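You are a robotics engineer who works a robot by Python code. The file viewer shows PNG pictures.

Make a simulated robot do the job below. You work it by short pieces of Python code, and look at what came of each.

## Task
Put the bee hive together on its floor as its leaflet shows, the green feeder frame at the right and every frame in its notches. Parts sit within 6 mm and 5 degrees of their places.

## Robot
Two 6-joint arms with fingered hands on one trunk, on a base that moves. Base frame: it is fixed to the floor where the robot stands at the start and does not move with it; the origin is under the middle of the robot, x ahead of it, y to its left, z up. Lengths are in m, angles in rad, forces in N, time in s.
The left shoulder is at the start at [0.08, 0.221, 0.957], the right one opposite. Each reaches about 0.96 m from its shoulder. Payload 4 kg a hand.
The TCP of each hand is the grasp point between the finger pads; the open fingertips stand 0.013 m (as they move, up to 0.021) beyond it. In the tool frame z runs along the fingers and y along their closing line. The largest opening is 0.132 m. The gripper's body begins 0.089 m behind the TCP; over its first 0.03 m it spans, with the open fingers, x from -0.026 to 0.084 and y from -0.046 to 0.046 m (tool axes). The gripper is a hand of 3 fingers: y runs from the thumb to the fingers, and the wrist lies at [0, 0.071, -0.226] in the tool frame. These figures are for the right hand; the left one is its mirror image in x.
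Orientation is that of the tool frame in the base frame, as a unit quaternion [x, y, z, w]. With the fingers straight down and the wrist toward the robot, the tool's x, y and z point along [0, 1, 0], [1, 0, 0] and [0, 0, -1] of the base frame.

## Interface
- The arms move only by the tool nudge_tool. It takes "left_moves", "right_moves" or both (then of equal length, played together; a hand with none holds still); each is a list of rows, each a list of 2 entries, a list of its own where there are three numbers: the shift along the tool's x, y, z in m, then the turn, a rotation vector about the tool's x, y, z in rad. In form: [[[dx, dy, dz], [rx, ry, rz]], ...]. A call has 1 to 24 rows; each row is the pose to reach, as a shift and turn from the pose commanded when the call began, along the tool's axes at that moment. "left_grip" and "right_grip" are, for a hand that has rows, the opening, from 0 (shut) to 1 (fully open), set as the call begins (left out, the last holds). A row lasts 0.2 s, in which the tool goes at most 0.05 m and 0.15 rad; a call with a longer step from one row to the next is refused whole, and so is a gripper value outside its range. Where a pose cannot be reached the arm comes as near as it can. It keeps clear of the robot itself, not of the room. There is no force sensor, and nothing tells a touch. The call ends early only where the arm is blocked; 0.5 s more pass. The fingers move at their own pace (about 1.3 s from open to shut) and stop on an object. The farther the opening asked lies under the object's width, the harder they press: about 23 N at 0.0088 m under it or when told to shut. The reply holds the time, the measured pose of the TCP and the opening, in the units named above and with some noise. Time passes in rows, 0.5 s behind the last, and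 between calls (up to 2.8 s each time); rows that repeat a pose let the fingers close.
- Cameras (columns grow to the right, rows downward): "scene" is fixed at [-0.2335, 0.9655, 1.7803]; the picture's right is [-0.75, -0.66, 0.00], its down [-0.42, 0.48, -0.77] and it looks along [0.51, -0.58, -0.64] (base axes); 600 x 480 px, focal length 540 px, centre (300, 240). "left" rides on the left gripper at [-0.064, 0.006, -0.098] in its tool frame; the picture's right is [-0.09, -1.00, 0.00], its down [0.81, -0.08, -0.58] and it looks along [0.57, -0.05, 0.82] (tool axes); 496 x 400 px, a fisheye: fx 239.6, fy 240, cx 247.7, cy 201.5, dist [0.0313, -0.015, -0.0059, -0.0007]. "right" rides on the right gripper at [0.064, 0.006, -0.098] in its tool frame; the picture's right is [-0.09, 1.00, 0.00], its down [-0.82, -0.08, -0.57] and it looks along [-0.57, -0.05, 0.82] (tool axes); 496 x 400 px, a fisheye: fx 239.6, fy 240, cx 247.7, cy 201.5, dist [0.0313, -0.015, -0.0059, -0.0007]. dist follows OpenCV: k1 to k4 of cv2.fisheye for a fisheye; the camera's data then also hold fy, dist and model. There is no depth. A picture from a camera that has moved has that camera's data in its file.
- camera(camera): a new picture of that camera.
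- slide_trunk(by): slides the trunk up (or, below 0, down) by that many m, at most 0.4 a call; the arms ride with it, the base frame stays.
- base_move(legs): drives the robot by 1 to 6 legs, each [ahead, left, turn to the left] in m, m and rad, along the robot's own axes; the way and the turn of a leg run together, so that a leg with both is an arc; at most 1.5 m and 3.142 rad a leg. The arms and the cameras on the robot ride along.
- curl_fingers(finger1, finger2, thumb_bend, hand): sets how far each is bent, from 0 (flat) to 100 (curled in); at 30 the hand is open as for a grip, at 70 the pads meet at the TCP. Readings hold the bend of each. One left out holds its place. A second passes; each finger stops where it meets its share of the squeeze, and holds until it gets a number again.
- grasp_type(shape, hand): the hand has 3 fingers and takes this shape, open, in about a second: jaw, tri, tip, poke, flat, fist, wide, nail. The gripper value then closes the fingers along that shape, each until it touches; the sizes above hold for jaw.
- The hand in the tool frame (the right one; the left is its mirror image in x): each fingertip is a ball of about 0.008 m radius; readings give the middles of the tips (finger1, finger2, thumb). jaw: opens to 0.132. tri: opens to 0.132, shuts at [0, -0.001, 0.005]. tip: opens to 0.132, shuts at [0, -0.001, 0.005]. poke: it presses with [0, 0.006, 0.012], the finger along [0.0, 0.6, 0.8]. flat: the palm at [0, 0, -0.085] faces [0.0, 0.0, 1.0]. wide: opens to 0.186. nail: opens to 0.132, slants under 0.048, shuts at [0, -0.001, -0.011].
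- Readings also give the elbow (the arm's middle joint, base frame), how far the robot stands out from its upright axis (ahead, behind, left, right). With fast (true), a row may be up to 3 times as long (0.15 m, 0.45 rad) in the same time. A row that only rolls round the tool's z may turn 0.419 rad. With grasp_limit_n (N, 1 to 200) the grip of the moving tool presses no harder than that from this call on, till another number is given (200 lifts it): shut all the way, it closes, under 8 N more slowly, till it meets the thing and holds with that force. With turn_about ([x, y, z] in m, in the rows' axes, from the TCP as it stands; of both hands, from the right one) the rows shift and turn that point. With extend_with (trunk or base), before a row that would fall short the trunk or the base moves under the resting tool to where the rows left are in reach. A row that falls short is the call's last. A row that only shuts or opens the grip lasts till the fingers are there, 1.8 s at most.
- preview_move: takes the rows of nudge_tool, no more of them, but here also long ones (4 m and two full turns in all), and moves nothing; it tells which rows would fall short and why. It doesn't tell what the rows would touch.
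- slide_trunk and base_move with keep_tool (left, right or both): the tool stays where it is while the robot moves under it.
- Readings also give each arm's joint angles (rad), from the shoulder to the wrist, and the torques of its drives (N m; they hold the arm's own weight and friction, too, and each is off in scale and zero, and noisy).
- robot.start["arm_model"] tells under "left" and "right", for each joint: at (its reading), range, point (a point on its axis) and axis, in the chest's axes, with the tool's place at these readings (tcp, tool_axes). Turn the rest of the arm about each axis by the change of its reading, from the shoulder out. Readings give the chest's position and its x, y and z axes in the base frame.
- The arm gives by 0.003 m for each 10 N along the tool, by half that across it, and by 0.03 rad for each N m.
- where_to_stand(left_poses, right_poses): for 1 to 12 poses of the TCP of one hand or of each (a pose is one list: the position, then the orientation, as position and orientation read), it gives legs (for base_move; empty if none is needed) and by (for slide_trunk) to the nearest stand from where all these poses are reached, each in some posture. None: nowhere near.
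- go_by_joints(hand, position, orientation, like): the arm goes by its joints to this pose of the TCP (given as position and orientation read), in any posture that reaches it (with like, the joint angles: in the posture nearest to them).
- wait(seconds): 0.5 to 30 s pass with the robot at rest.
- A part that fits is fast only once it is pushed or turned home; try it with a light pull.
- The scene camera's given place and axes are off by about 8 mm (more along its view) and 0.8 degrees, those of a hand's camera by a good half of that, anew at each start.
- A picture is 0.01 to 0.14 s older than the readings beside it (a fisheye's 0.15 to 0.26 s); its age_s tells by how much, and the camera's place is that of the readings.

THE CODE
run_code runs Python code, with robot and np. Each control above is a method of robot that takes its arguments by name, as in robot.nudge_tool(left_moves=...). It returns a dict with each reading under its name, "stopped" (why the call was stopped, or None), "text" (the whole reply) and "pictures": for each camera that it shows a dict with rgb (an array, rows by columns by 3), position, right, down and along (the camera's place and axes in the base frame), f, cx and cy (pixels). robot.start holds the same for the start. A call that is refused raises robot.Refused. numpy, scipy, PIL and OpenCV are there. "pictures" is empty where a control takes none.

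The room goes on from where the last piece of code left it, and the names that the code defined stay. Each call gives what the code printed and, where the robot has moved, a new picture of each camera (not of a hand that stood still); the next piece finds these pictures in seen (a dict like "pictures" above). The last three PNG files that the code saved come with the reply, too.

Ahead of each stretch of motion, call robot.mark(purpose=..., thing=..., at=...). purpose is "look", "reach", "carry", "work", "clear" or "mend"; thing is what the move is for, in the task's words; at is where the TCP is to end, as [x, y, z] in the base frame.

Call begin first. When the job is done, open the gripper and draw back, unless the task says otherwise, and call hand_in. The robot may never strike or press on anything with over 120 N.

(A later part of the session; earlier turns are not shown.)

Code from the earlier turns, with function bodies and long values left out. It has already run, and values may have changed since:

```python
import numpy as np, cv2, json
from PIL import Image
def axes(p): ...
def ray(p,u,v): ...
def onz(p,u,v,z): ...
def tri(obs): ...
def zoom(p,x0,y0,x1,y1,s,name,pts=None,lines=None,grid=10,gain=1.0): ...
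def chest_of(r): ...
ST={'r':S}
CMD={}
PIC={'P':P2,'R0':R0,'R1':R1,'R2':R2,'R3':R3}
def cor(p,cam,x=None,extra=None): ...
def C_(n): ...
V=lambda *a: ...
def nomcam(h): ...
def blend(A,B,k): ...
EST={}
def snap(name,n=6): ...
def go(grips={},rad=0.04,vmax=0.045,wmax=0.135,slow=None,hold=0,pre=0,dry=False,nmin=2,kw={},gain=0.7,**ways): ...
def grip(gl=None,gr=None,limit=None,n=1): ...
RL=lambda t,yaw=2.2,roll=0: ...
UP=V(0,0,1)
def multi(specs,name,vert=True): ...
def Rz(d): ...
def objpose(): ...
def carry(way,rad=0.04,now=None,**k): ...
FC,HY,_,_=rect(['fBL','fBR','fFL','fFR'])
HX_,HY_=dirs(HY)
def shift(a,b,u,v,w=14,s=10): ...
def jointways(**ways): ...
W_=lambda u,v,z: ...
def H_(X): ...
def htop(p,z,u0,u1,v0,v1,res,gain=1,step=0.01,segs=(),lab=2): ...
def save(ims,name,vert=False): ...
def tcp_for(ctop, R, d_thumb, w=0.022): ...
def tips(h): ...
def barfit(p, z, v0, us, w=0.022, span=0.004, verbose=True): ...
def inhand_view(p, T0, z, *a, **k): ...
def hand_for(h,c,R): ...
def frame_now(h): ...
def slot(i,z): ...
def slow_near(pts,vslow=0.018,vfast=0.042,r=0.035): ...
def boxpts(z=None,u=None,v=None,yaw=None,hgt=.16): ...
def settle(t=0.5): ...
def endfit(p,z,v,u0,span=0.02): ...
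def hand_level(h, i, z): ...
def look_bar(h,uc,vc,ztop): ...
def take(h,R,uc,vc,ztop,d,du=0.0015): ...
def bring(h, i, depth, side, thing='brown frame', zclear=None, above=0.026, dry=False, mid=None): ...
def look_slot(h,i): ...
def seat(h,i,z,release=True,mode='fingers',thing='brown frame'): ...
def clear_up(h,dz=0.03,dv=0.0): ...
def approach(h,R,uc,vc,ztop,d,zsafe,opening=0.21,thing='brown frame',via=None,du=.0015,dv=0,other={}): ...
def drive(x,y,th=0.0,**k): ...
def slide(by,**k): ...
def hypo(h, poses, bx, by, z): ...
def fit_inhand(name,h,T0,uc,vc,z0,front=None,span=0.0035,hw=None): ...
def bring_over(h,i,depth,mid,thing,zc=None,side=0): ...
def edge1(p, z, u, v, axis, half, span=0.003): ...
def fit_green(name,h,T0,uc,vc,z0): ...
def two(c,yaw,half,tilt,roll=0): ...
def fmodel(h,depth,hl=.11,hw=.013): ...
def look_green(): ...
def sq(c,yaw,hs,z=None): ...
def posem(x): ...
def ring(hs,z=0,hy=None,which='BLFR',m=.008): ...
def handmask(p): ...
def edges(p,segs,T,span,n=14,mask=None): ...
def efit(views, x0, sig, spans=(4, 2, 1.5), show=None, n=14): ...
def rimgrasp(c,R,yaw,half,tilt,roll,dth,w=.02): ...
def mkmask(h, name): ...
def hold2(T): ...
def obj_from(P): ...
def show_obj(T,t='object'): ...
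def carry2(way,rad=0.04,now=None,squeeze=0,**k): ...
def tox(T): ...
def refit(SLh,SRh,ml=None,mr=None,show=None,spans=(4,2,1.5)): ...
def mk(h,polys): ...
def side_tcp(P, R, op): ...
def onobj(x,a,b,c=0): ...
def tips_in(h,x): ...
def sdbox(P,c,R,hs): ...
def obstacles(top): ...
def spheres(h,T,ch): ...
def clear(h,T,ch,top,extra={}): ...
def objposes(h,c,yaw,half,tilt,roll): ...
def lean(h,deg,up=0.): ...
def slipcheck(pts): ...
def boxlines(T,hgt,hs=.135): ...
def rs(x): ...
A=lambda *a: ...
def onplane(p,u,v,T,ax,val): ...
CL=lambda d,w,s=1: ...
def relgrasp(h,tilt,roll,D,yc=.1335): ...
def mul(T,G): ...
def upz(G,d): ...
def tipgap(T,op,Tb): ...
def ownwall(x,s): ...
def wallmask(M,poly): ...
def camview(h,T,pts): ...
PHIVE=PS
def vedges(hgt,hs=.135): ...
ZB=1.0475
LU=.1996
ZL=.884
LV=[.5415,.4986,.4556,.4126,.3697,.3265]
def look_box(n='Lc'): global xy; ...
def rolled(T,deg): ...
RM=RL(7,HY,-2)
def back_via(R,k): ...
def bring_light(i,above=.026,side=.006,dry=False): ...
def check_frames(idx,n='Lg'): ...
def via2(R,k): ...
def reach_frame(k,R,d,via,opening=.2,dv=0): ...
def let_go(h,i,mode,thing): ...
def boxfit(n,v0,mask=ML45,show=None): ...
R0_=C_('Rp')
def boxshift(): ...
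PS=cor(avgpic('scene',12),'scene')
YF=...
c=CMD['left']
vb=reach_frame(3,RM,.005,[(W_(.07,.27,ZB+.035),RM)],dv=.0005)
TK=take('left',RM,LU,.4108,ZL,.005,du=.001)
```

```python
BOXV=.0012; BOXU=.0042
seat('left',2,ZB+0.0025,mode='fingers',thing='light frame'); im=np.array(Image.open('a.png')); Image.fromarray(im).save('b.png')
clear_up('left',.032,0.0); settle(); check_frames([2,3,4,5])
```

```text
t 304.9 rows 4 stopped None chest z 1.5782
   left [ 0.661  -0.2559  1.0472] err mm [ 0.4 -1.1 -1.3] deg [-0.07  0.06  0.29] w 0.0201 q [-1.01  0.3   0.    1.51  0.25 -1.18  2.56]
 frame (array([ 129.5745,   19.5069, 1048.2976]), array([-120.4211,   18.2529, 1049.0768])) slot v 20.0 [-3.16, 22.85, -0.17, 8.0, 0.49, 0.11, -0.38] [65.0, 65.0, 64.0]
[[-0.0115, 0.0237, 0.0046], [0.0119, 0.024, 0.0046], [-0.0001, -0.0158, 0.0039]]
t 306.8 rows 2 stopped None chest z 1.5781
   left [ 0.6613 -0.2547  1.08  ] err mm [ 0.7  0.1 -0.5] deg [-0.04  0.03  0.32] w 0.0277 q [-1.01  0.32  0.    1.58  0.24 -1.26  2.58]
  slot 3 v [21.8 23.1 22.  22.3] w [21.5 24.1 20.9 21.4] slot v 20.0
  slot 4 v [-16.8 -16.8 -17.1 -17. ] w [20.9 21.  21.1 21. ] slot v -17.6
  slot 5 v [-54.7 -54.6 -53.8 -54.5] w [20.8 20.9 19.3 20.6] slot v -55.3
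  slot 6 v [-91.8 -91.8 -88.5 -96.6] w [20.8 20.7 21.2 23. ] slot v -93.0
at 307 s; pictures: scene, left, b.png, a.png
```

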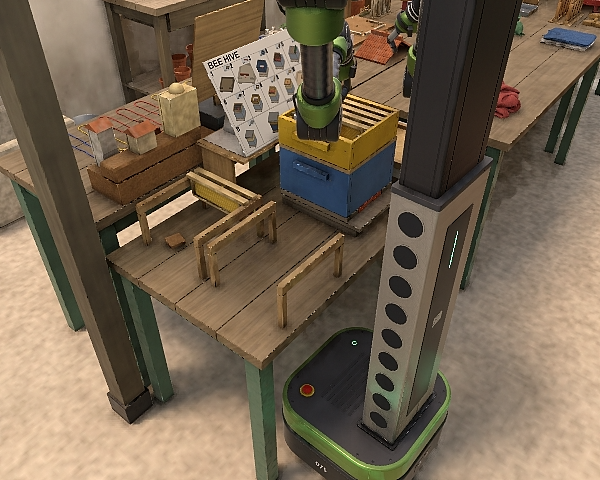

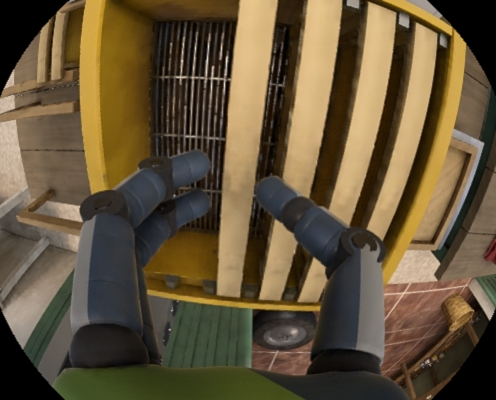

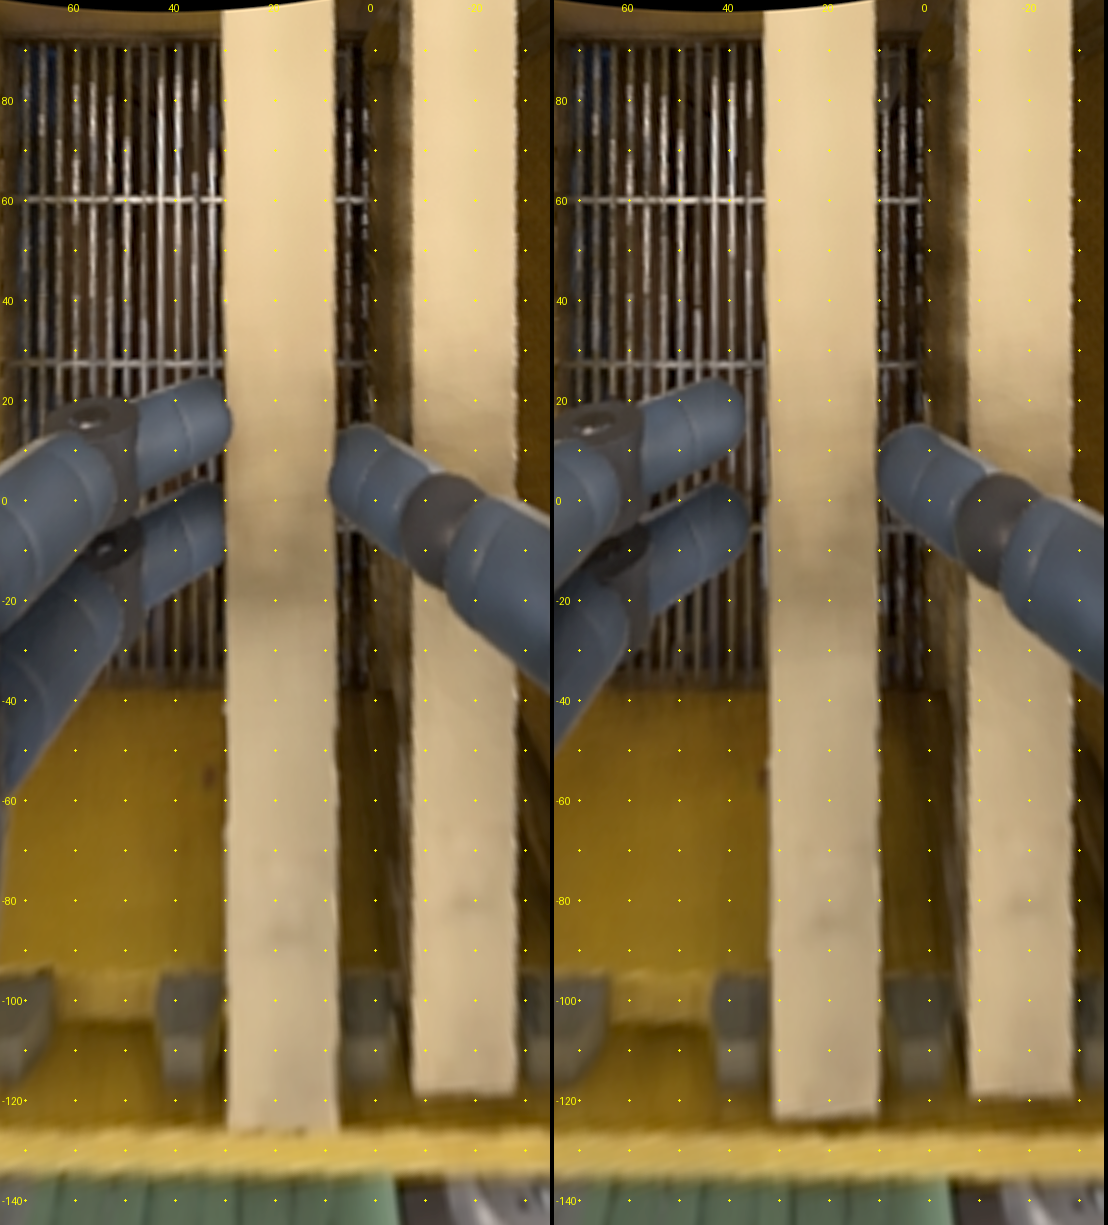

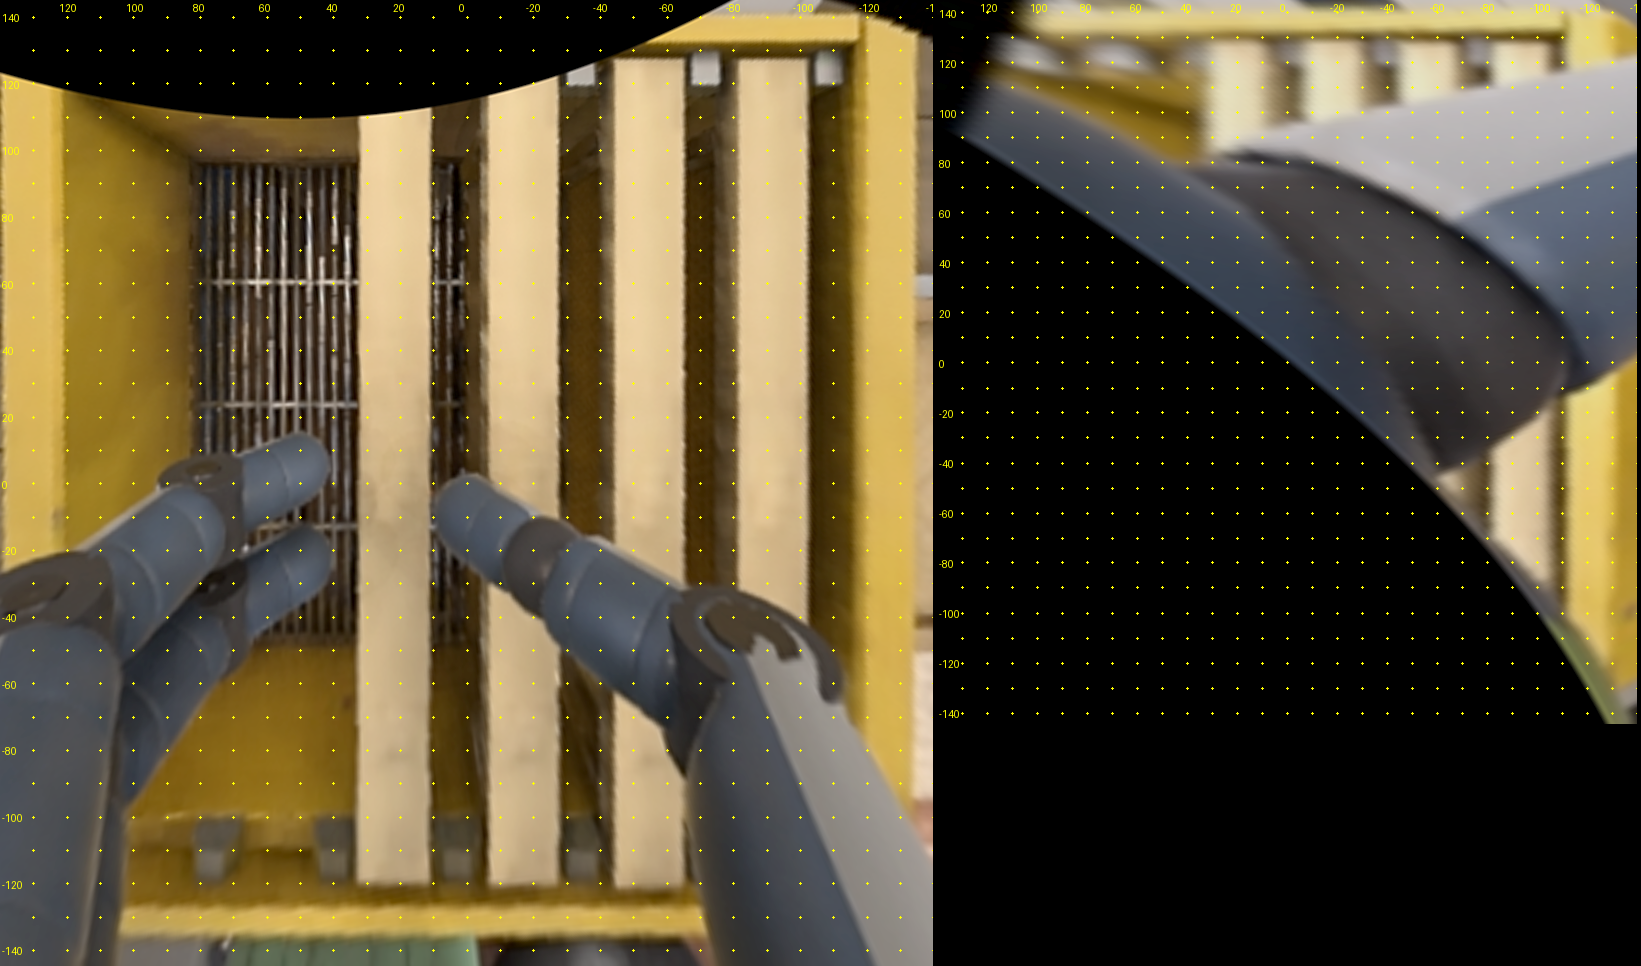

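```python
multi([(C_('Lr'),385,20,496,200,5,{}),(C_('Lcov3'),400,150,496,330,5,{}),(C_('Lcov1'),400,150,496,330,5,{})],'a.png',False)
zoom(cor(PIC['P'],'scene'),190,125,270,200,10,'b.png')
print([(n,H_(C_(n)['position']).round(3)) for n in ('Lr','Lcov3','Lcov1')])
```

```text
[('Lr', array([0.238, 0.53 , 1.201])), ('Lcov3', array([0.254, 0.413, 1.011])), ('Lcov1', array([0.255, 0.457, 1.012]))]
at 307 s; pictures: a.png, b.png
```

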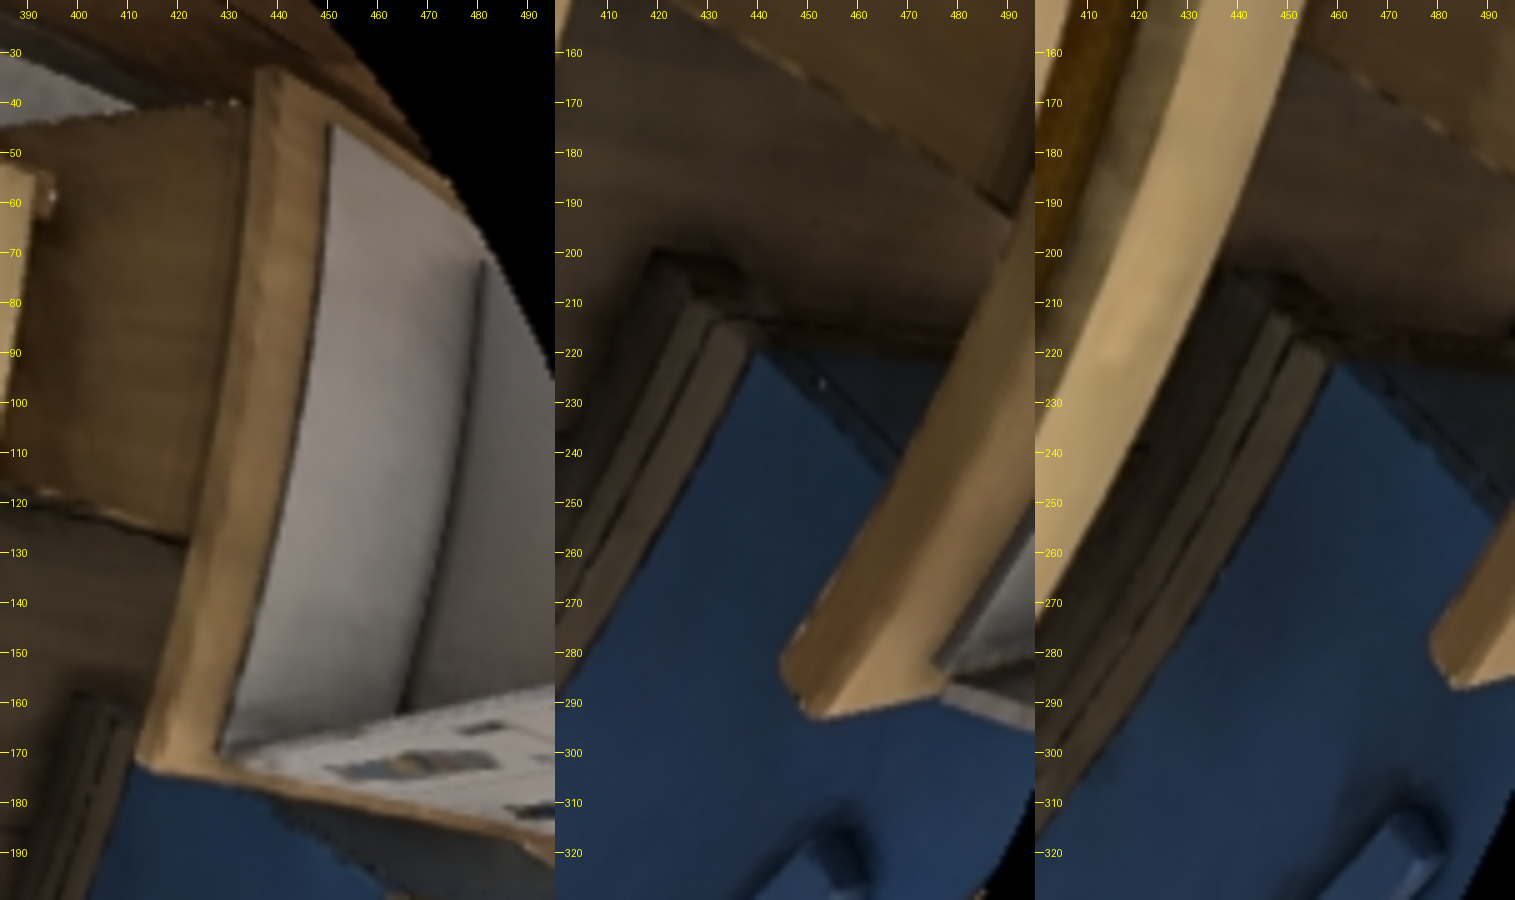

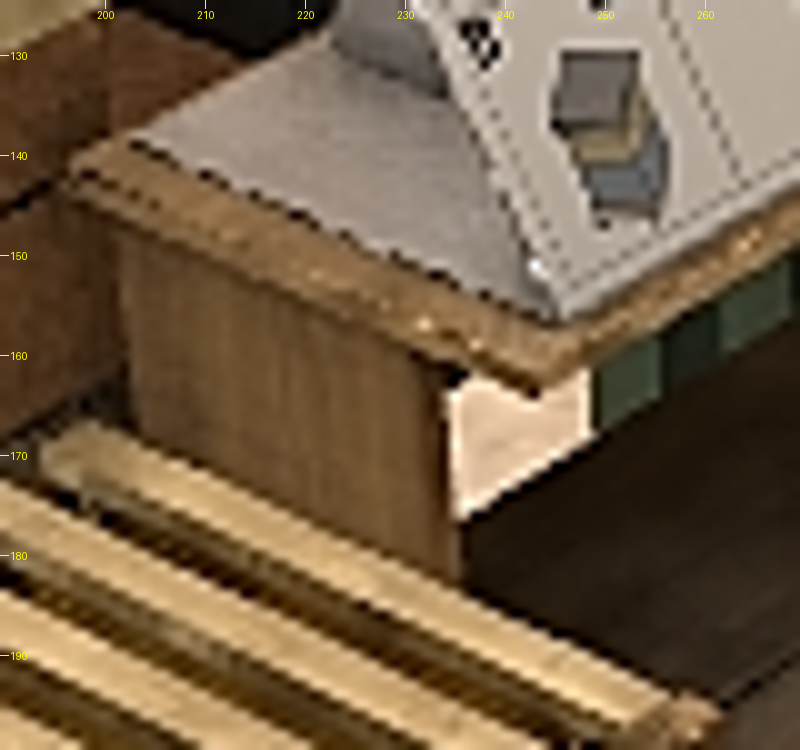

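```python
X,e=tri([(C_('Lr'),415,173),(C_('Lcov3'),451,293),(C_('Lcov1'),483.5,287),(cor(PIC['P'],'scene'),243.5,160.5)]); print('top corner',H_(X)*1000,e)
X2,e=tri([(C_('Lr'),411.5,171),(C_('Lcov3'),444.5,282),(C_('Lcov1'),478.5,278),(cor(PIC['P'],'scene'),243,164)]); print('bottom corner',H_(X2)*1000,e)
print('back corner',H_(onz(C_('Lr'),438.5,33,X[2]))*1000)
# thumb outline in the tool frame: rays through its outer edge, cut with the plane x=0
p=C_('Lt'); T=None
t_,A_=nomcam('left'); q=cor(dict(PIC['Lt']),'left'); Rh=axes(PIC['Lt'])@A_.T; ph=PIC['Lt']['position']-Rh@t_
for u,v in [(370,243),(390,250),(386,300),(385,350),(320,215),(300,200),(283,192)]:
    o,d=ray(q,u,v); o=Rh.T@(o-ph); d=Rh.T@d
    print((u,v),[((o+d*(x0-o[0])/d[0])*1000).round(1).tolist() for x0 in (-.011,0)])
```

```text
top corner [163.9645 271.6376 940.3605] [array([0.6, 0.9]), array([ 1.2, -0.2]), array([0.9, 0.1]), array([-0.4,  0.8])]
bottom corner [164.6884 272.4562 930.5864] [array([-0.1, -0.1]), array([0.8, 0.1]), array([-0.2,  0.3]), array([-0. ,  0.1])]
back corner [371.4477 274.6058 940.3605]
(370, 243) [[-11.0, -48.7, -44.9], [0.0, -58.9, -33.3]]
(390, 250) [[-11.0, -56.6, -48.6], [0.0, -68.4, -37.8]]
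(386, 300) [[-11.0, -44.5, -70.5], [0.0, -54.0, -64.0]]
(385, 350) [[-11.0, -38.1, -86.6], [0.0, -46.2, -83.2]]
(320, 215) [[-11.0, -31.5, -29.3], [0.0, -38.4, -14.7]]
(300, 200) [[-11.0, -24.8, -19.5], [0.0, -30.3, -3.0]]
(283, 192) [[-11.0, -17.8, -14.2], [0.0, -22.0, 3.4]]
at 307 s; pictures: none, as the robot has not moved
```

```python
LV[4]=.3675
vb=reach_frame(4,RM,.005,[(W_(.06,.27,ZB+.045),RM),(W_(.16,.375,1.03),RM)],dv=.001); print(vb)
```

```text
t 310.7 rows 14 stopped None chest z 1.578
   left [0.8456 0.099  0.9019] err mm [ 1.3 -2.1  0.3] deg [ 0.06 -0.15 -0.12] w 0.0266 q [-0.13  0.21  0.    1.21  0.67 -1.25  1.52]
   u 270  L 374.0 (0.3)  R 352.0 (0.5)  w 22.0  mid 363.0
   u 250  L 374.0 (0.5)  R 352.0 (1.9)  w 22.0  mid 363.0
   u 230  L 374.1 (0.7)  R 352.0 (4.2)  w 22.1  mid 363.1
   u 150  L 374.0 (10.3)  R 352.8 (7.8)  w 21.2  mid 363.4
   u 125  L 374.7 (12.0)  R 353.0 (10.5)  w 21.7  mid 363.9
   u 100  L 375.3 (11.8)  R 353.5 (9.6)  w 21.8  mid 364.4
 bar v 363.4 yaw -0.50 end -124.4 -> top is -0.4 mm higher than taken
[[213.1233 387.3187 899.5081]
 [189.9565 387.8731 897.0003]
 [202.3249 343.5359 897.7832]]
(np.float64(0.36344026483570374), np.float64(-0.5029889422679178), np.float64(-0.0004317622696773052))
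at 311 s; pictures: scene, left, a.png
```

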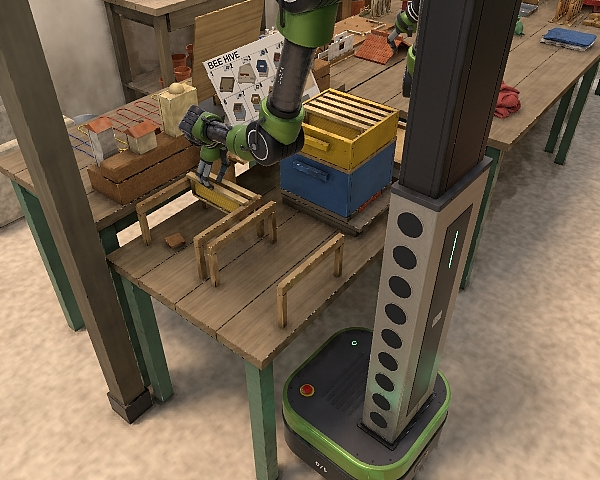

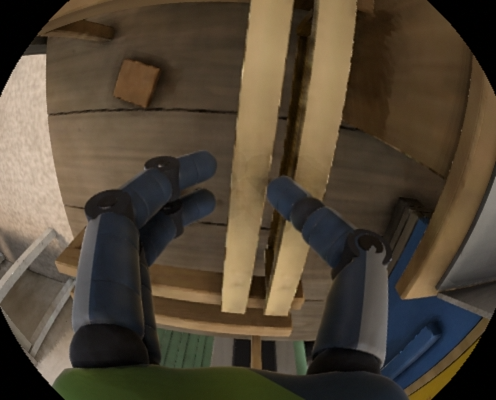

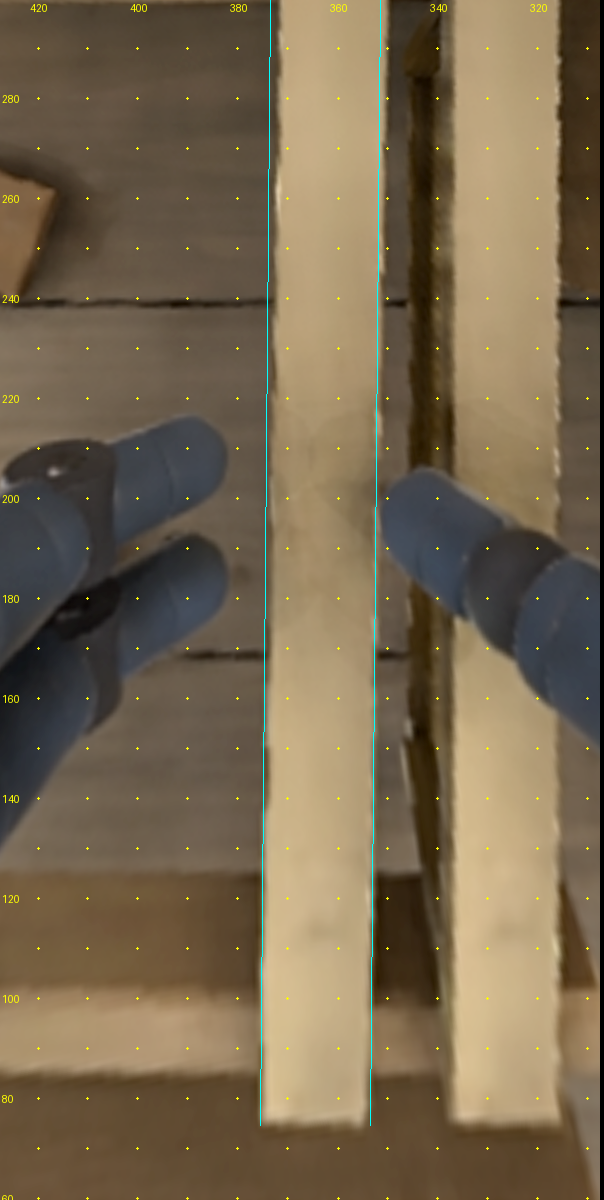

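```python
th=np.array(ST['r']['left_fingertips'][2]); th=RM@V(0,th[1],.0038)
w1=W_(LU+.001,.3445,ZL+.002)-th; w2=W_(LU+.001,.3492,ZL-.0052)-th
go(left=[(w1,RM),(w2,RM)],rad=[0,.003,0],vmax=.006); t=tips('left'); print(t*1000)
if t[:,2].max()<ZL-.0012:
    grip(gl=0); t=tips('left'); print(t*1000); vc=(t[:2,1].mean()+t[2,1])/2
    T=blend(EST['left'],CMD['left'],0.3); snap('La'); im=fit_inhand('La','left',T,LU,vc,ZL); TK=(T,LU,vc,ZL)
    save([im,htop(C_('La'),ZL,LU-.145,LU+.095,vc-.07,vc+.07,.0002,1.3)],'a.png')
```

```text
t 312.4 rows 4 stopped None chest z 1.578
   left [0.8449 0.1045 0.8827] err mm [ 0.7 -0.1 -0.7] deg [-0.23  0.17 -0.3 ] w 0.0268 q [-0.12  0.23  0.    1.12  0.69 -1.21  1.48]
[[212.5606 392.8292 879.9897]
 [189.3787 393.4267 877.6349]
 [201.5725 349.5707 878.3589]]
t 313.6 left [0.8447 0.1041 0.8824] w 0.0191 [[-0.0121, 0.0161, 0.005], [0.0114, 0.0161, 0.0049], [-0.0007, -0.0178, 0.0039]] [-2.74, 21.1, -0.15, 7.71, 0.88, -0.25, -0.34]
[[213.1555 387.4605 879.3922]
 [189.8097 387.5725 876.7047]
 [201.6631 353.5989 878.0881]]
 in hand: dv 1.5 mm dz 0.2 mm yaw -0.60 pitch(front up) -0.28; end -124.4; res [ 0.5 -0.2  0.5 -0.4 -0.4 -0.2  1.  -0.  -0.7 -0.   0.8 -0.3  0.1 -0.3  0.   0.4 -0.1]
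at 314 s; pictures: scene, left, a.png
```

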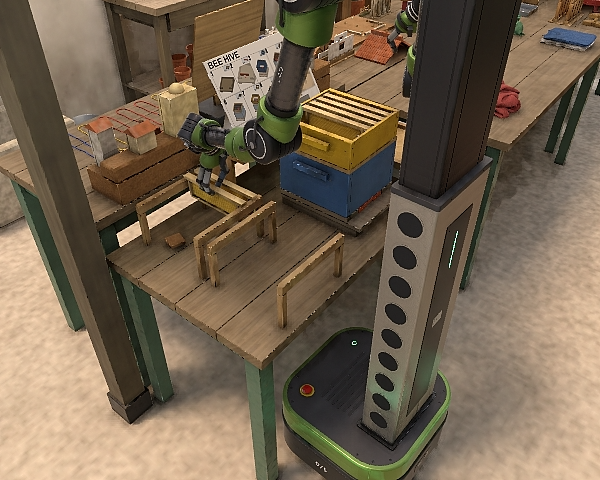

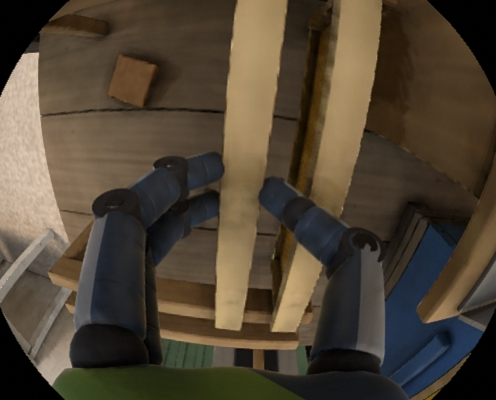

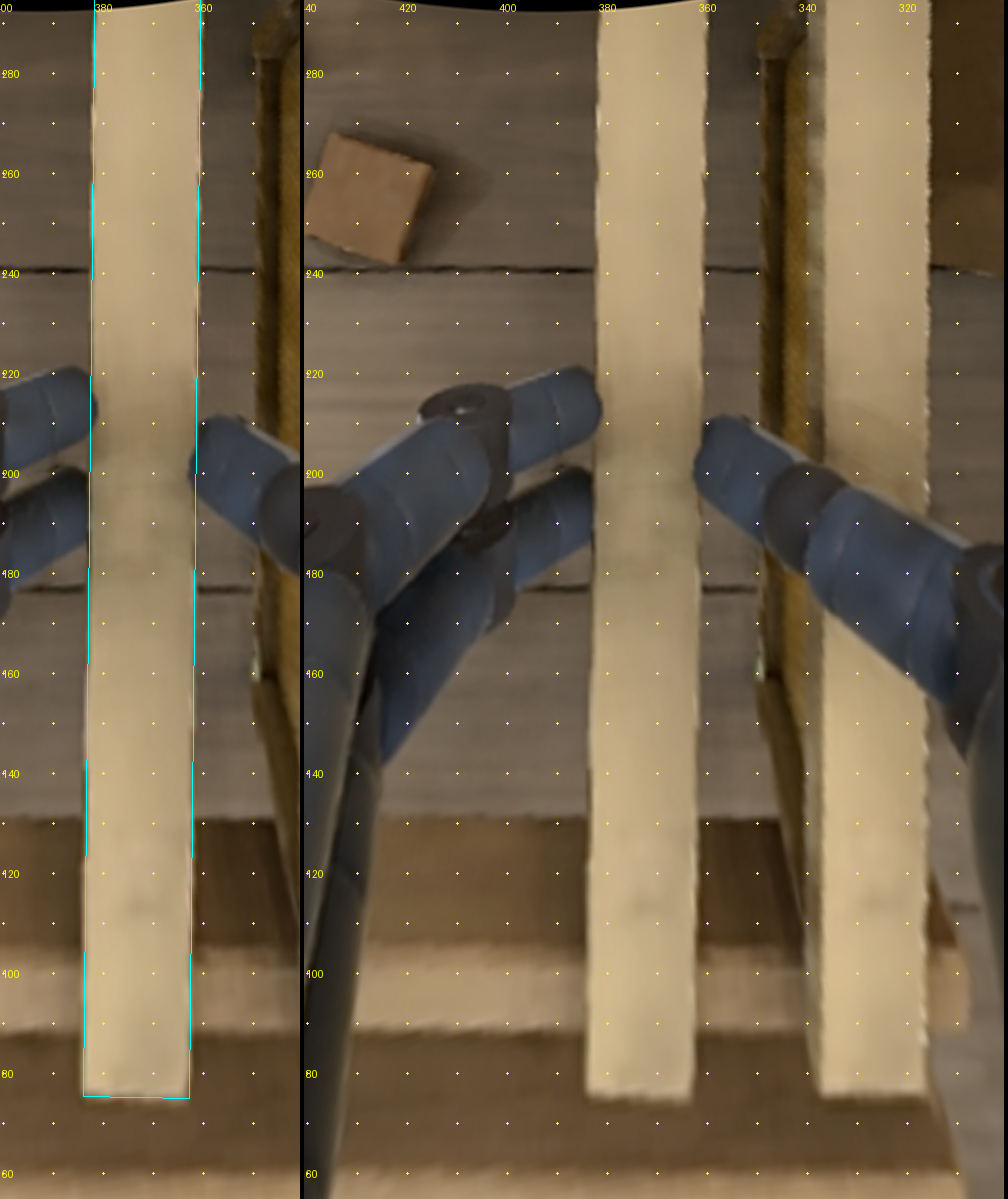

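```python
BOXV=.0015; bring_light(1)
```

```text
check left min margin 0.36 at 8/17 lowest elbow [0.4083 0.2005 1.2042]
rows 17 every row is in reach
t 317.7 rows 17 stopped None chest z 1.5777
   left [ 0.6615 -0.2182  1.0724] err mm [ 1.6 -1.9  0.6] deg [ 0.03 -0.15 -0.14] w 0.0194 q [-0.96  0.23  0.    1.68  0.26 -1.29  2.54]
 in hand: dv 1.4 mm dz 0.2 mm yaw -0.71 pitch(front up) -0.38; end -124.0; res [ 0.5 -0.3  0.1 -0.1  0.1 -0.1  0.5 -0.3 -0.5 -0.6  0.6 -0.1  0.4 -0.1  0.   0.4 -0.1]
 frame (array([ 130.7977,   55.3753, 1075.3827]), array([-119.1874,   56.4145, 1072.8544]))  slot v 58.0
[[  19.2457   71.6451 1069.4741]
 [  -4.0898   71.5576 1066.6985]
 [   8.0538   37.6866 1068.0806]]
at 318 s; pictures: scene, left, a.png, b.png
```

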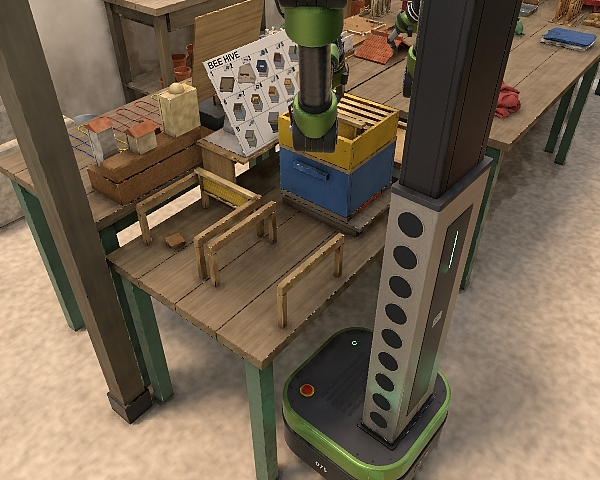

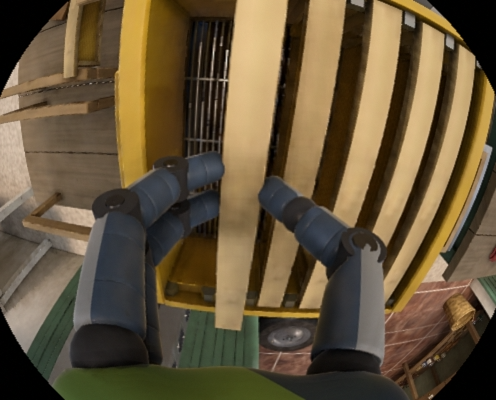

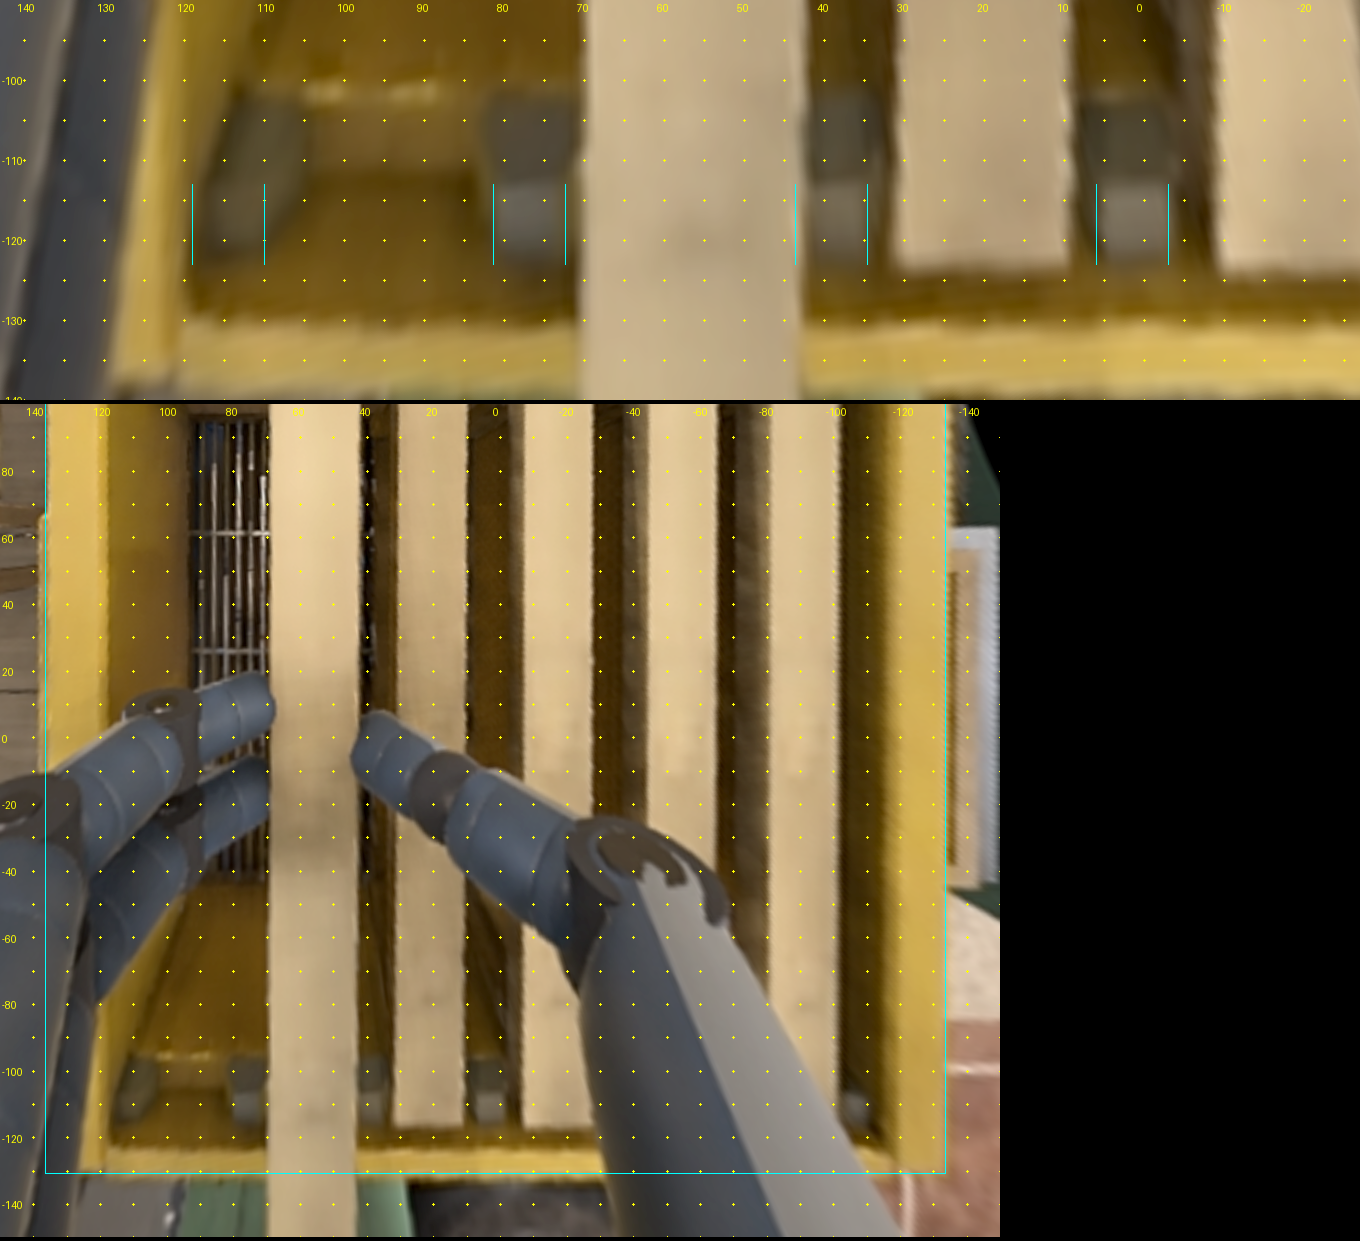

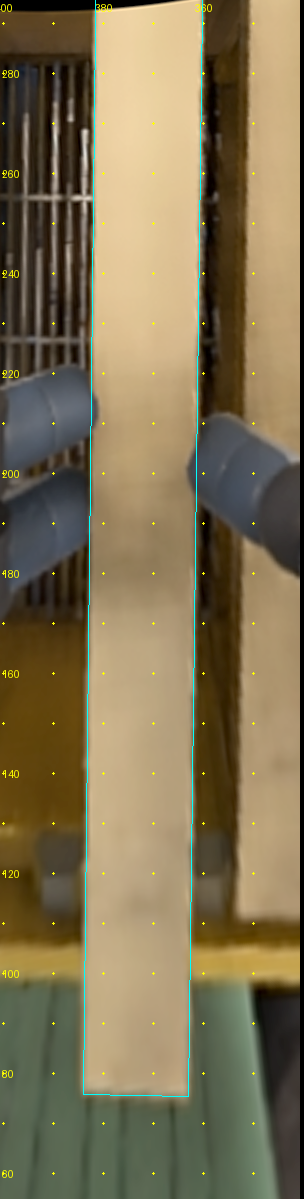

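```python
seat('left',1,ZB+0.003,mode='fingers',thing='light frame'); im=np.array(Image.open('a.png')); Image.fromarray(im).save('b.png')
clear_up('left',.032,0.0); settle(); check_frames([1,2,3,4,5])
```

```text
t 319.1 rows 4 stopped None chest z 1.5777
   left [ 0.6591 -0.2144  1.0491] err mm [-0.8  1.7  0.3] deg [0.14 0.1  0.32] w 0.0192 q [-0.96  0.21  0.    1.64  0.26 -1.23  2.53]
 frame (array([ 128.4316,   60.414 , 1051.7846]), array([-121.5564,   59.0092, 1049.7812])) slot v 58.0 [-2.81, 20.59, -0.05, 8.43, 0.56, 0.06, -0.38] [65.0, 65.0, 64.0]
[[-0.012, 0.0245, 0.005], [0.0119, 0.0238, 0.0051], [-0.0007, -0.0178, 0.0039]]
t 321.4 rows 2 stopped None chest z 1.5777
   left [ 0.6596 -0.2137  1.0807] err mm [-0.2  2.4 -0.1] deg [0.16 0.06 0.34] w 0.0278 q [-0.96  0.22  0.    1.71  0.26 -1.31  2.56]
  slot 2 v [60.3 59.3 59.5 59.3] w [22.9 21.  21.5 21.1] slot v 58.0
  slot 3 v [21.7 21.8 22.4 22.7] w [21.  21.  21.2 20.8] slot v 20.3
  slot 4 v [-16.8 -16.7 -14.8 -16.4] w [20.8 20.7 17.1 20.5] slot v -17.3
  slot 5 v [-54.7 -54.6 -55.  -55.5] w [20.8 20.8 30.2 25.2] slot v -55.0
  slot 6 v [-91.8 -91.8 -91.8 -92.1] w [20.8 20.8 20.6 20.1] slot v -92.7
at 322 s; pictures: scene, left, b.png, a.png
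```

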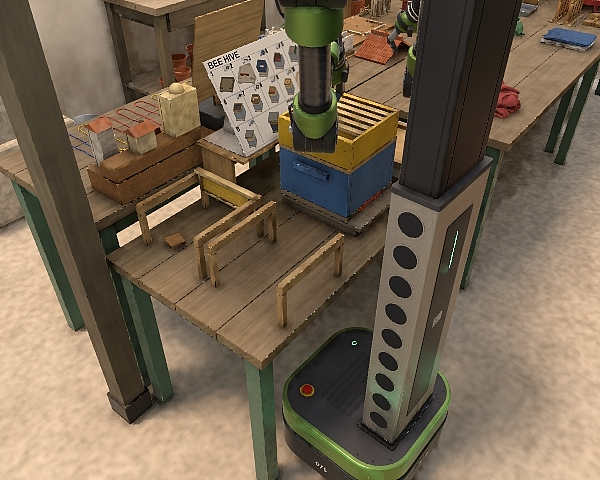

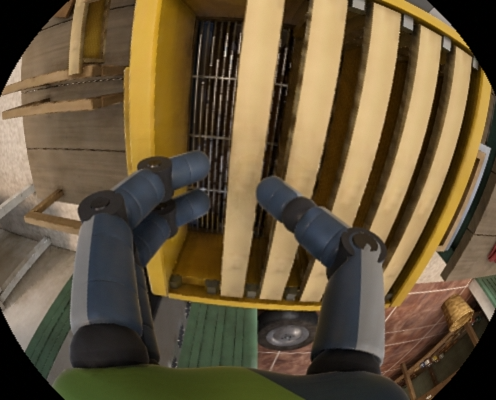

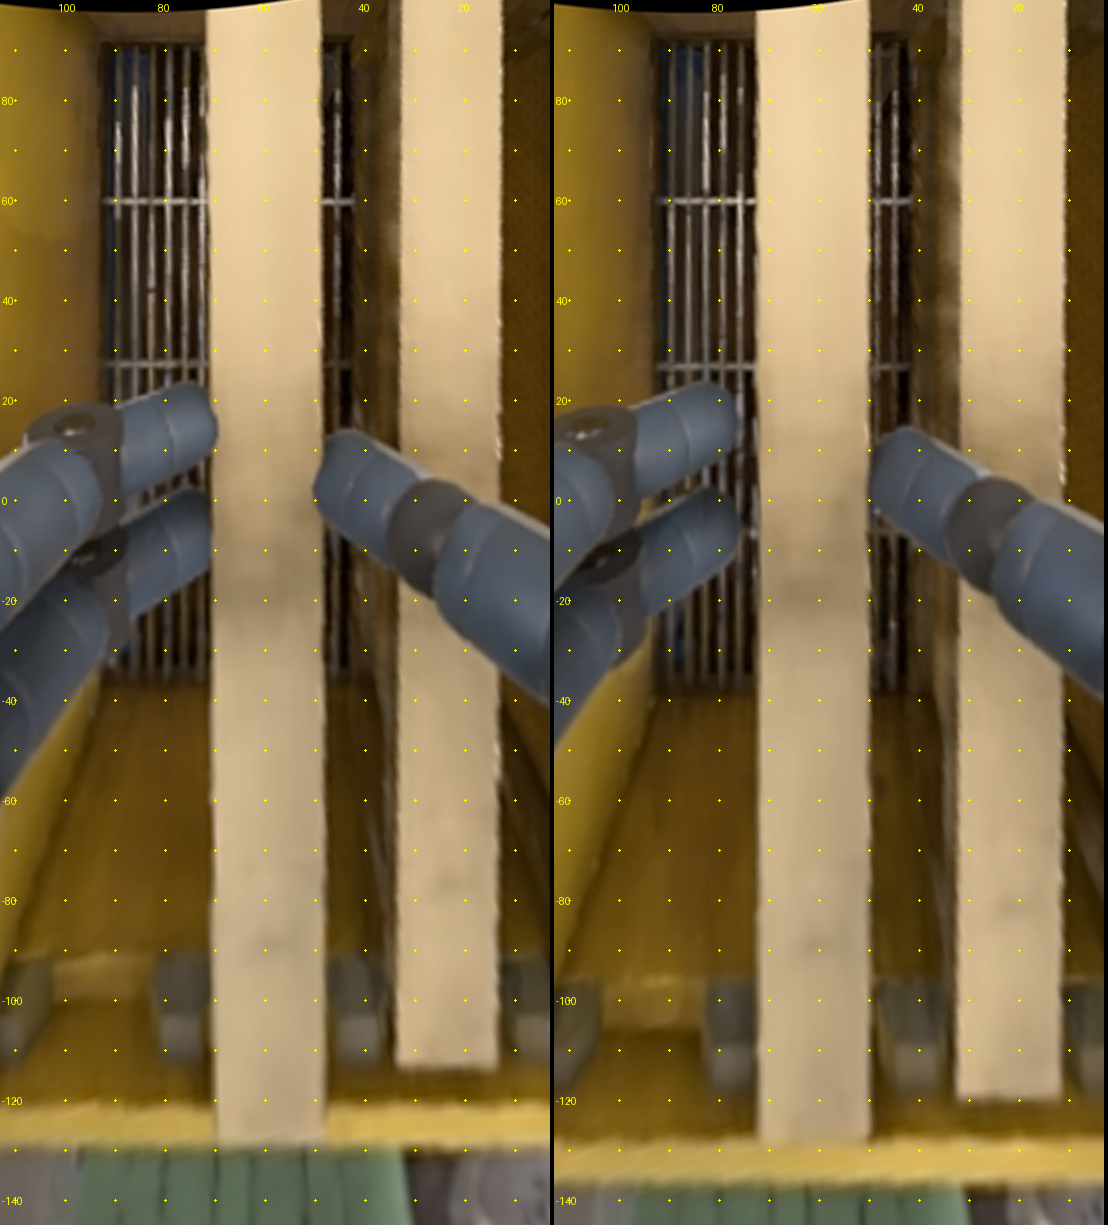

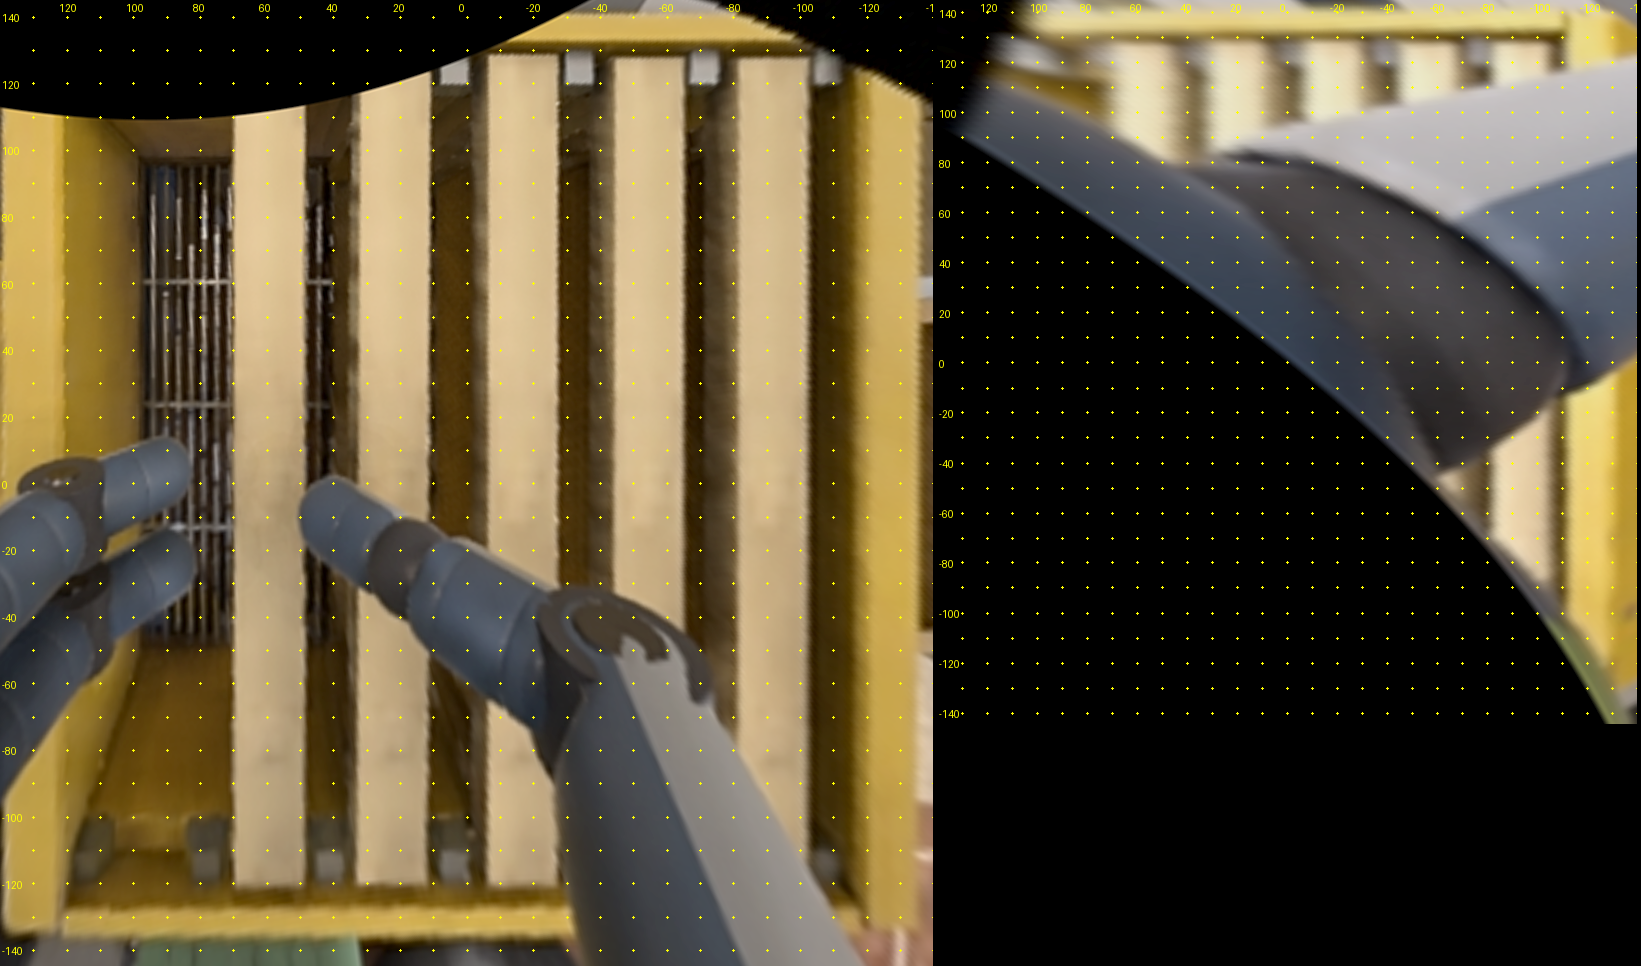

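```python
RK=RL(7,HY,18); LV[5]=.3262
thk=lambda R:R@V(0,-.0222,.0038)
h1=W_(LU+.001,LV[5]-.0215,ZL+.016)-thk(RK)
way=[(W_(.06,.27,ZB+.045),RM),(W_(.165,.365,1.02),RL(7,HY,12)),(h1+UP*.05+HY_*.012,RK),(h1,RK)]
k=dict(left=way,rad=[0,.06,.05,.03,0],slow=slow_near([h1],0.014,0.045,0.035),grips={'left':.2})
rows=go(**k,dry=True)
SH=(W_(.268,.05,.935),Rz(HY),V(.104,.222,.005))
def knuckle(T): return round(float(sdbox(T[0]+T[1]@V(0,-.0487,-.045),*SH)-.0115),3)
print([knuckle(T) for T in rows['left']],[clear('left',T,chest_of(ST['r']),ZB)['leaflet'] for T in rows['left']])
if min(knuckle(T) for T in rows['left'])>.008:
    robot.mark(purpose='reach',thing='light frame',at=tcp_for(W_(LU,LV[5]+.022,ZL),RM,.004).tolist())
    go(**k); settle(); print(look_bar('left',LU,LV[5],ZL))
```

```text
check left min margin 0.47 at 7/14 lowest elbow [0.3909 0.2086 1.2024]
rows 14 every row is in reach
[0.232, 0.228, 0.223, 0.219, 0.213, 0.199, 0.175, 0.15, 0.13, 0.099, 0.062, 0.034, 0.02, 0.015] [0.2, 0.194, 0.186, 0.178, 0.168, 0.149, 0.129, 0.118, 0.117, 0.109, 0.089, 0.078, 0.073, 0.071]
t 325.1 rows 14 stopped None chest z 1.5778
   left [0.8459 0.0578 0.895 ] err mm [-0.7 -2.  -1.8] deg [-0.16  0.15 -0.01] w 0.0269 q [-0.06  0.26  0.    1.01  1.07 -1.28  1.25]
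   u 270  L 336.4 (7.2)  R 315.6 (16.1)  w 20.8  mid 326.0
   u 250  L 336.3 (6.9)  R 315.7 (12.3)  w 20.6  mid 326.0
   u 230  L 336.3 (9.0)  R 315.7 (10.1)  w 20.6  mid 326.0
   u 150  L 336.3 (8.1)  R 315.7 (6.0)  w 20.6  mid 326.0
   u 125  L 336.4 (11.9)  R 315.7 (12.3)  w 20.7  mid 326.1
   u 100  L 336.5 (12.4)  R 315.8 (8.4)  w 20.7  mid 326.1
 bar v 326.7 yaw -0.04 end -123.2 -> top is -1.2 mm higher than taken
[[213.2333 342.7913 884.6765]
 [189.912  343.0741 881.782 ]
 [199.3834 302.4301 897.7186]]
(np.float64(0.32669166257969584), np.float64(-0.03821591963608794), np.float64(-0.0011670624703488796))
at 326 s; pictures: scene, left, a.png
```

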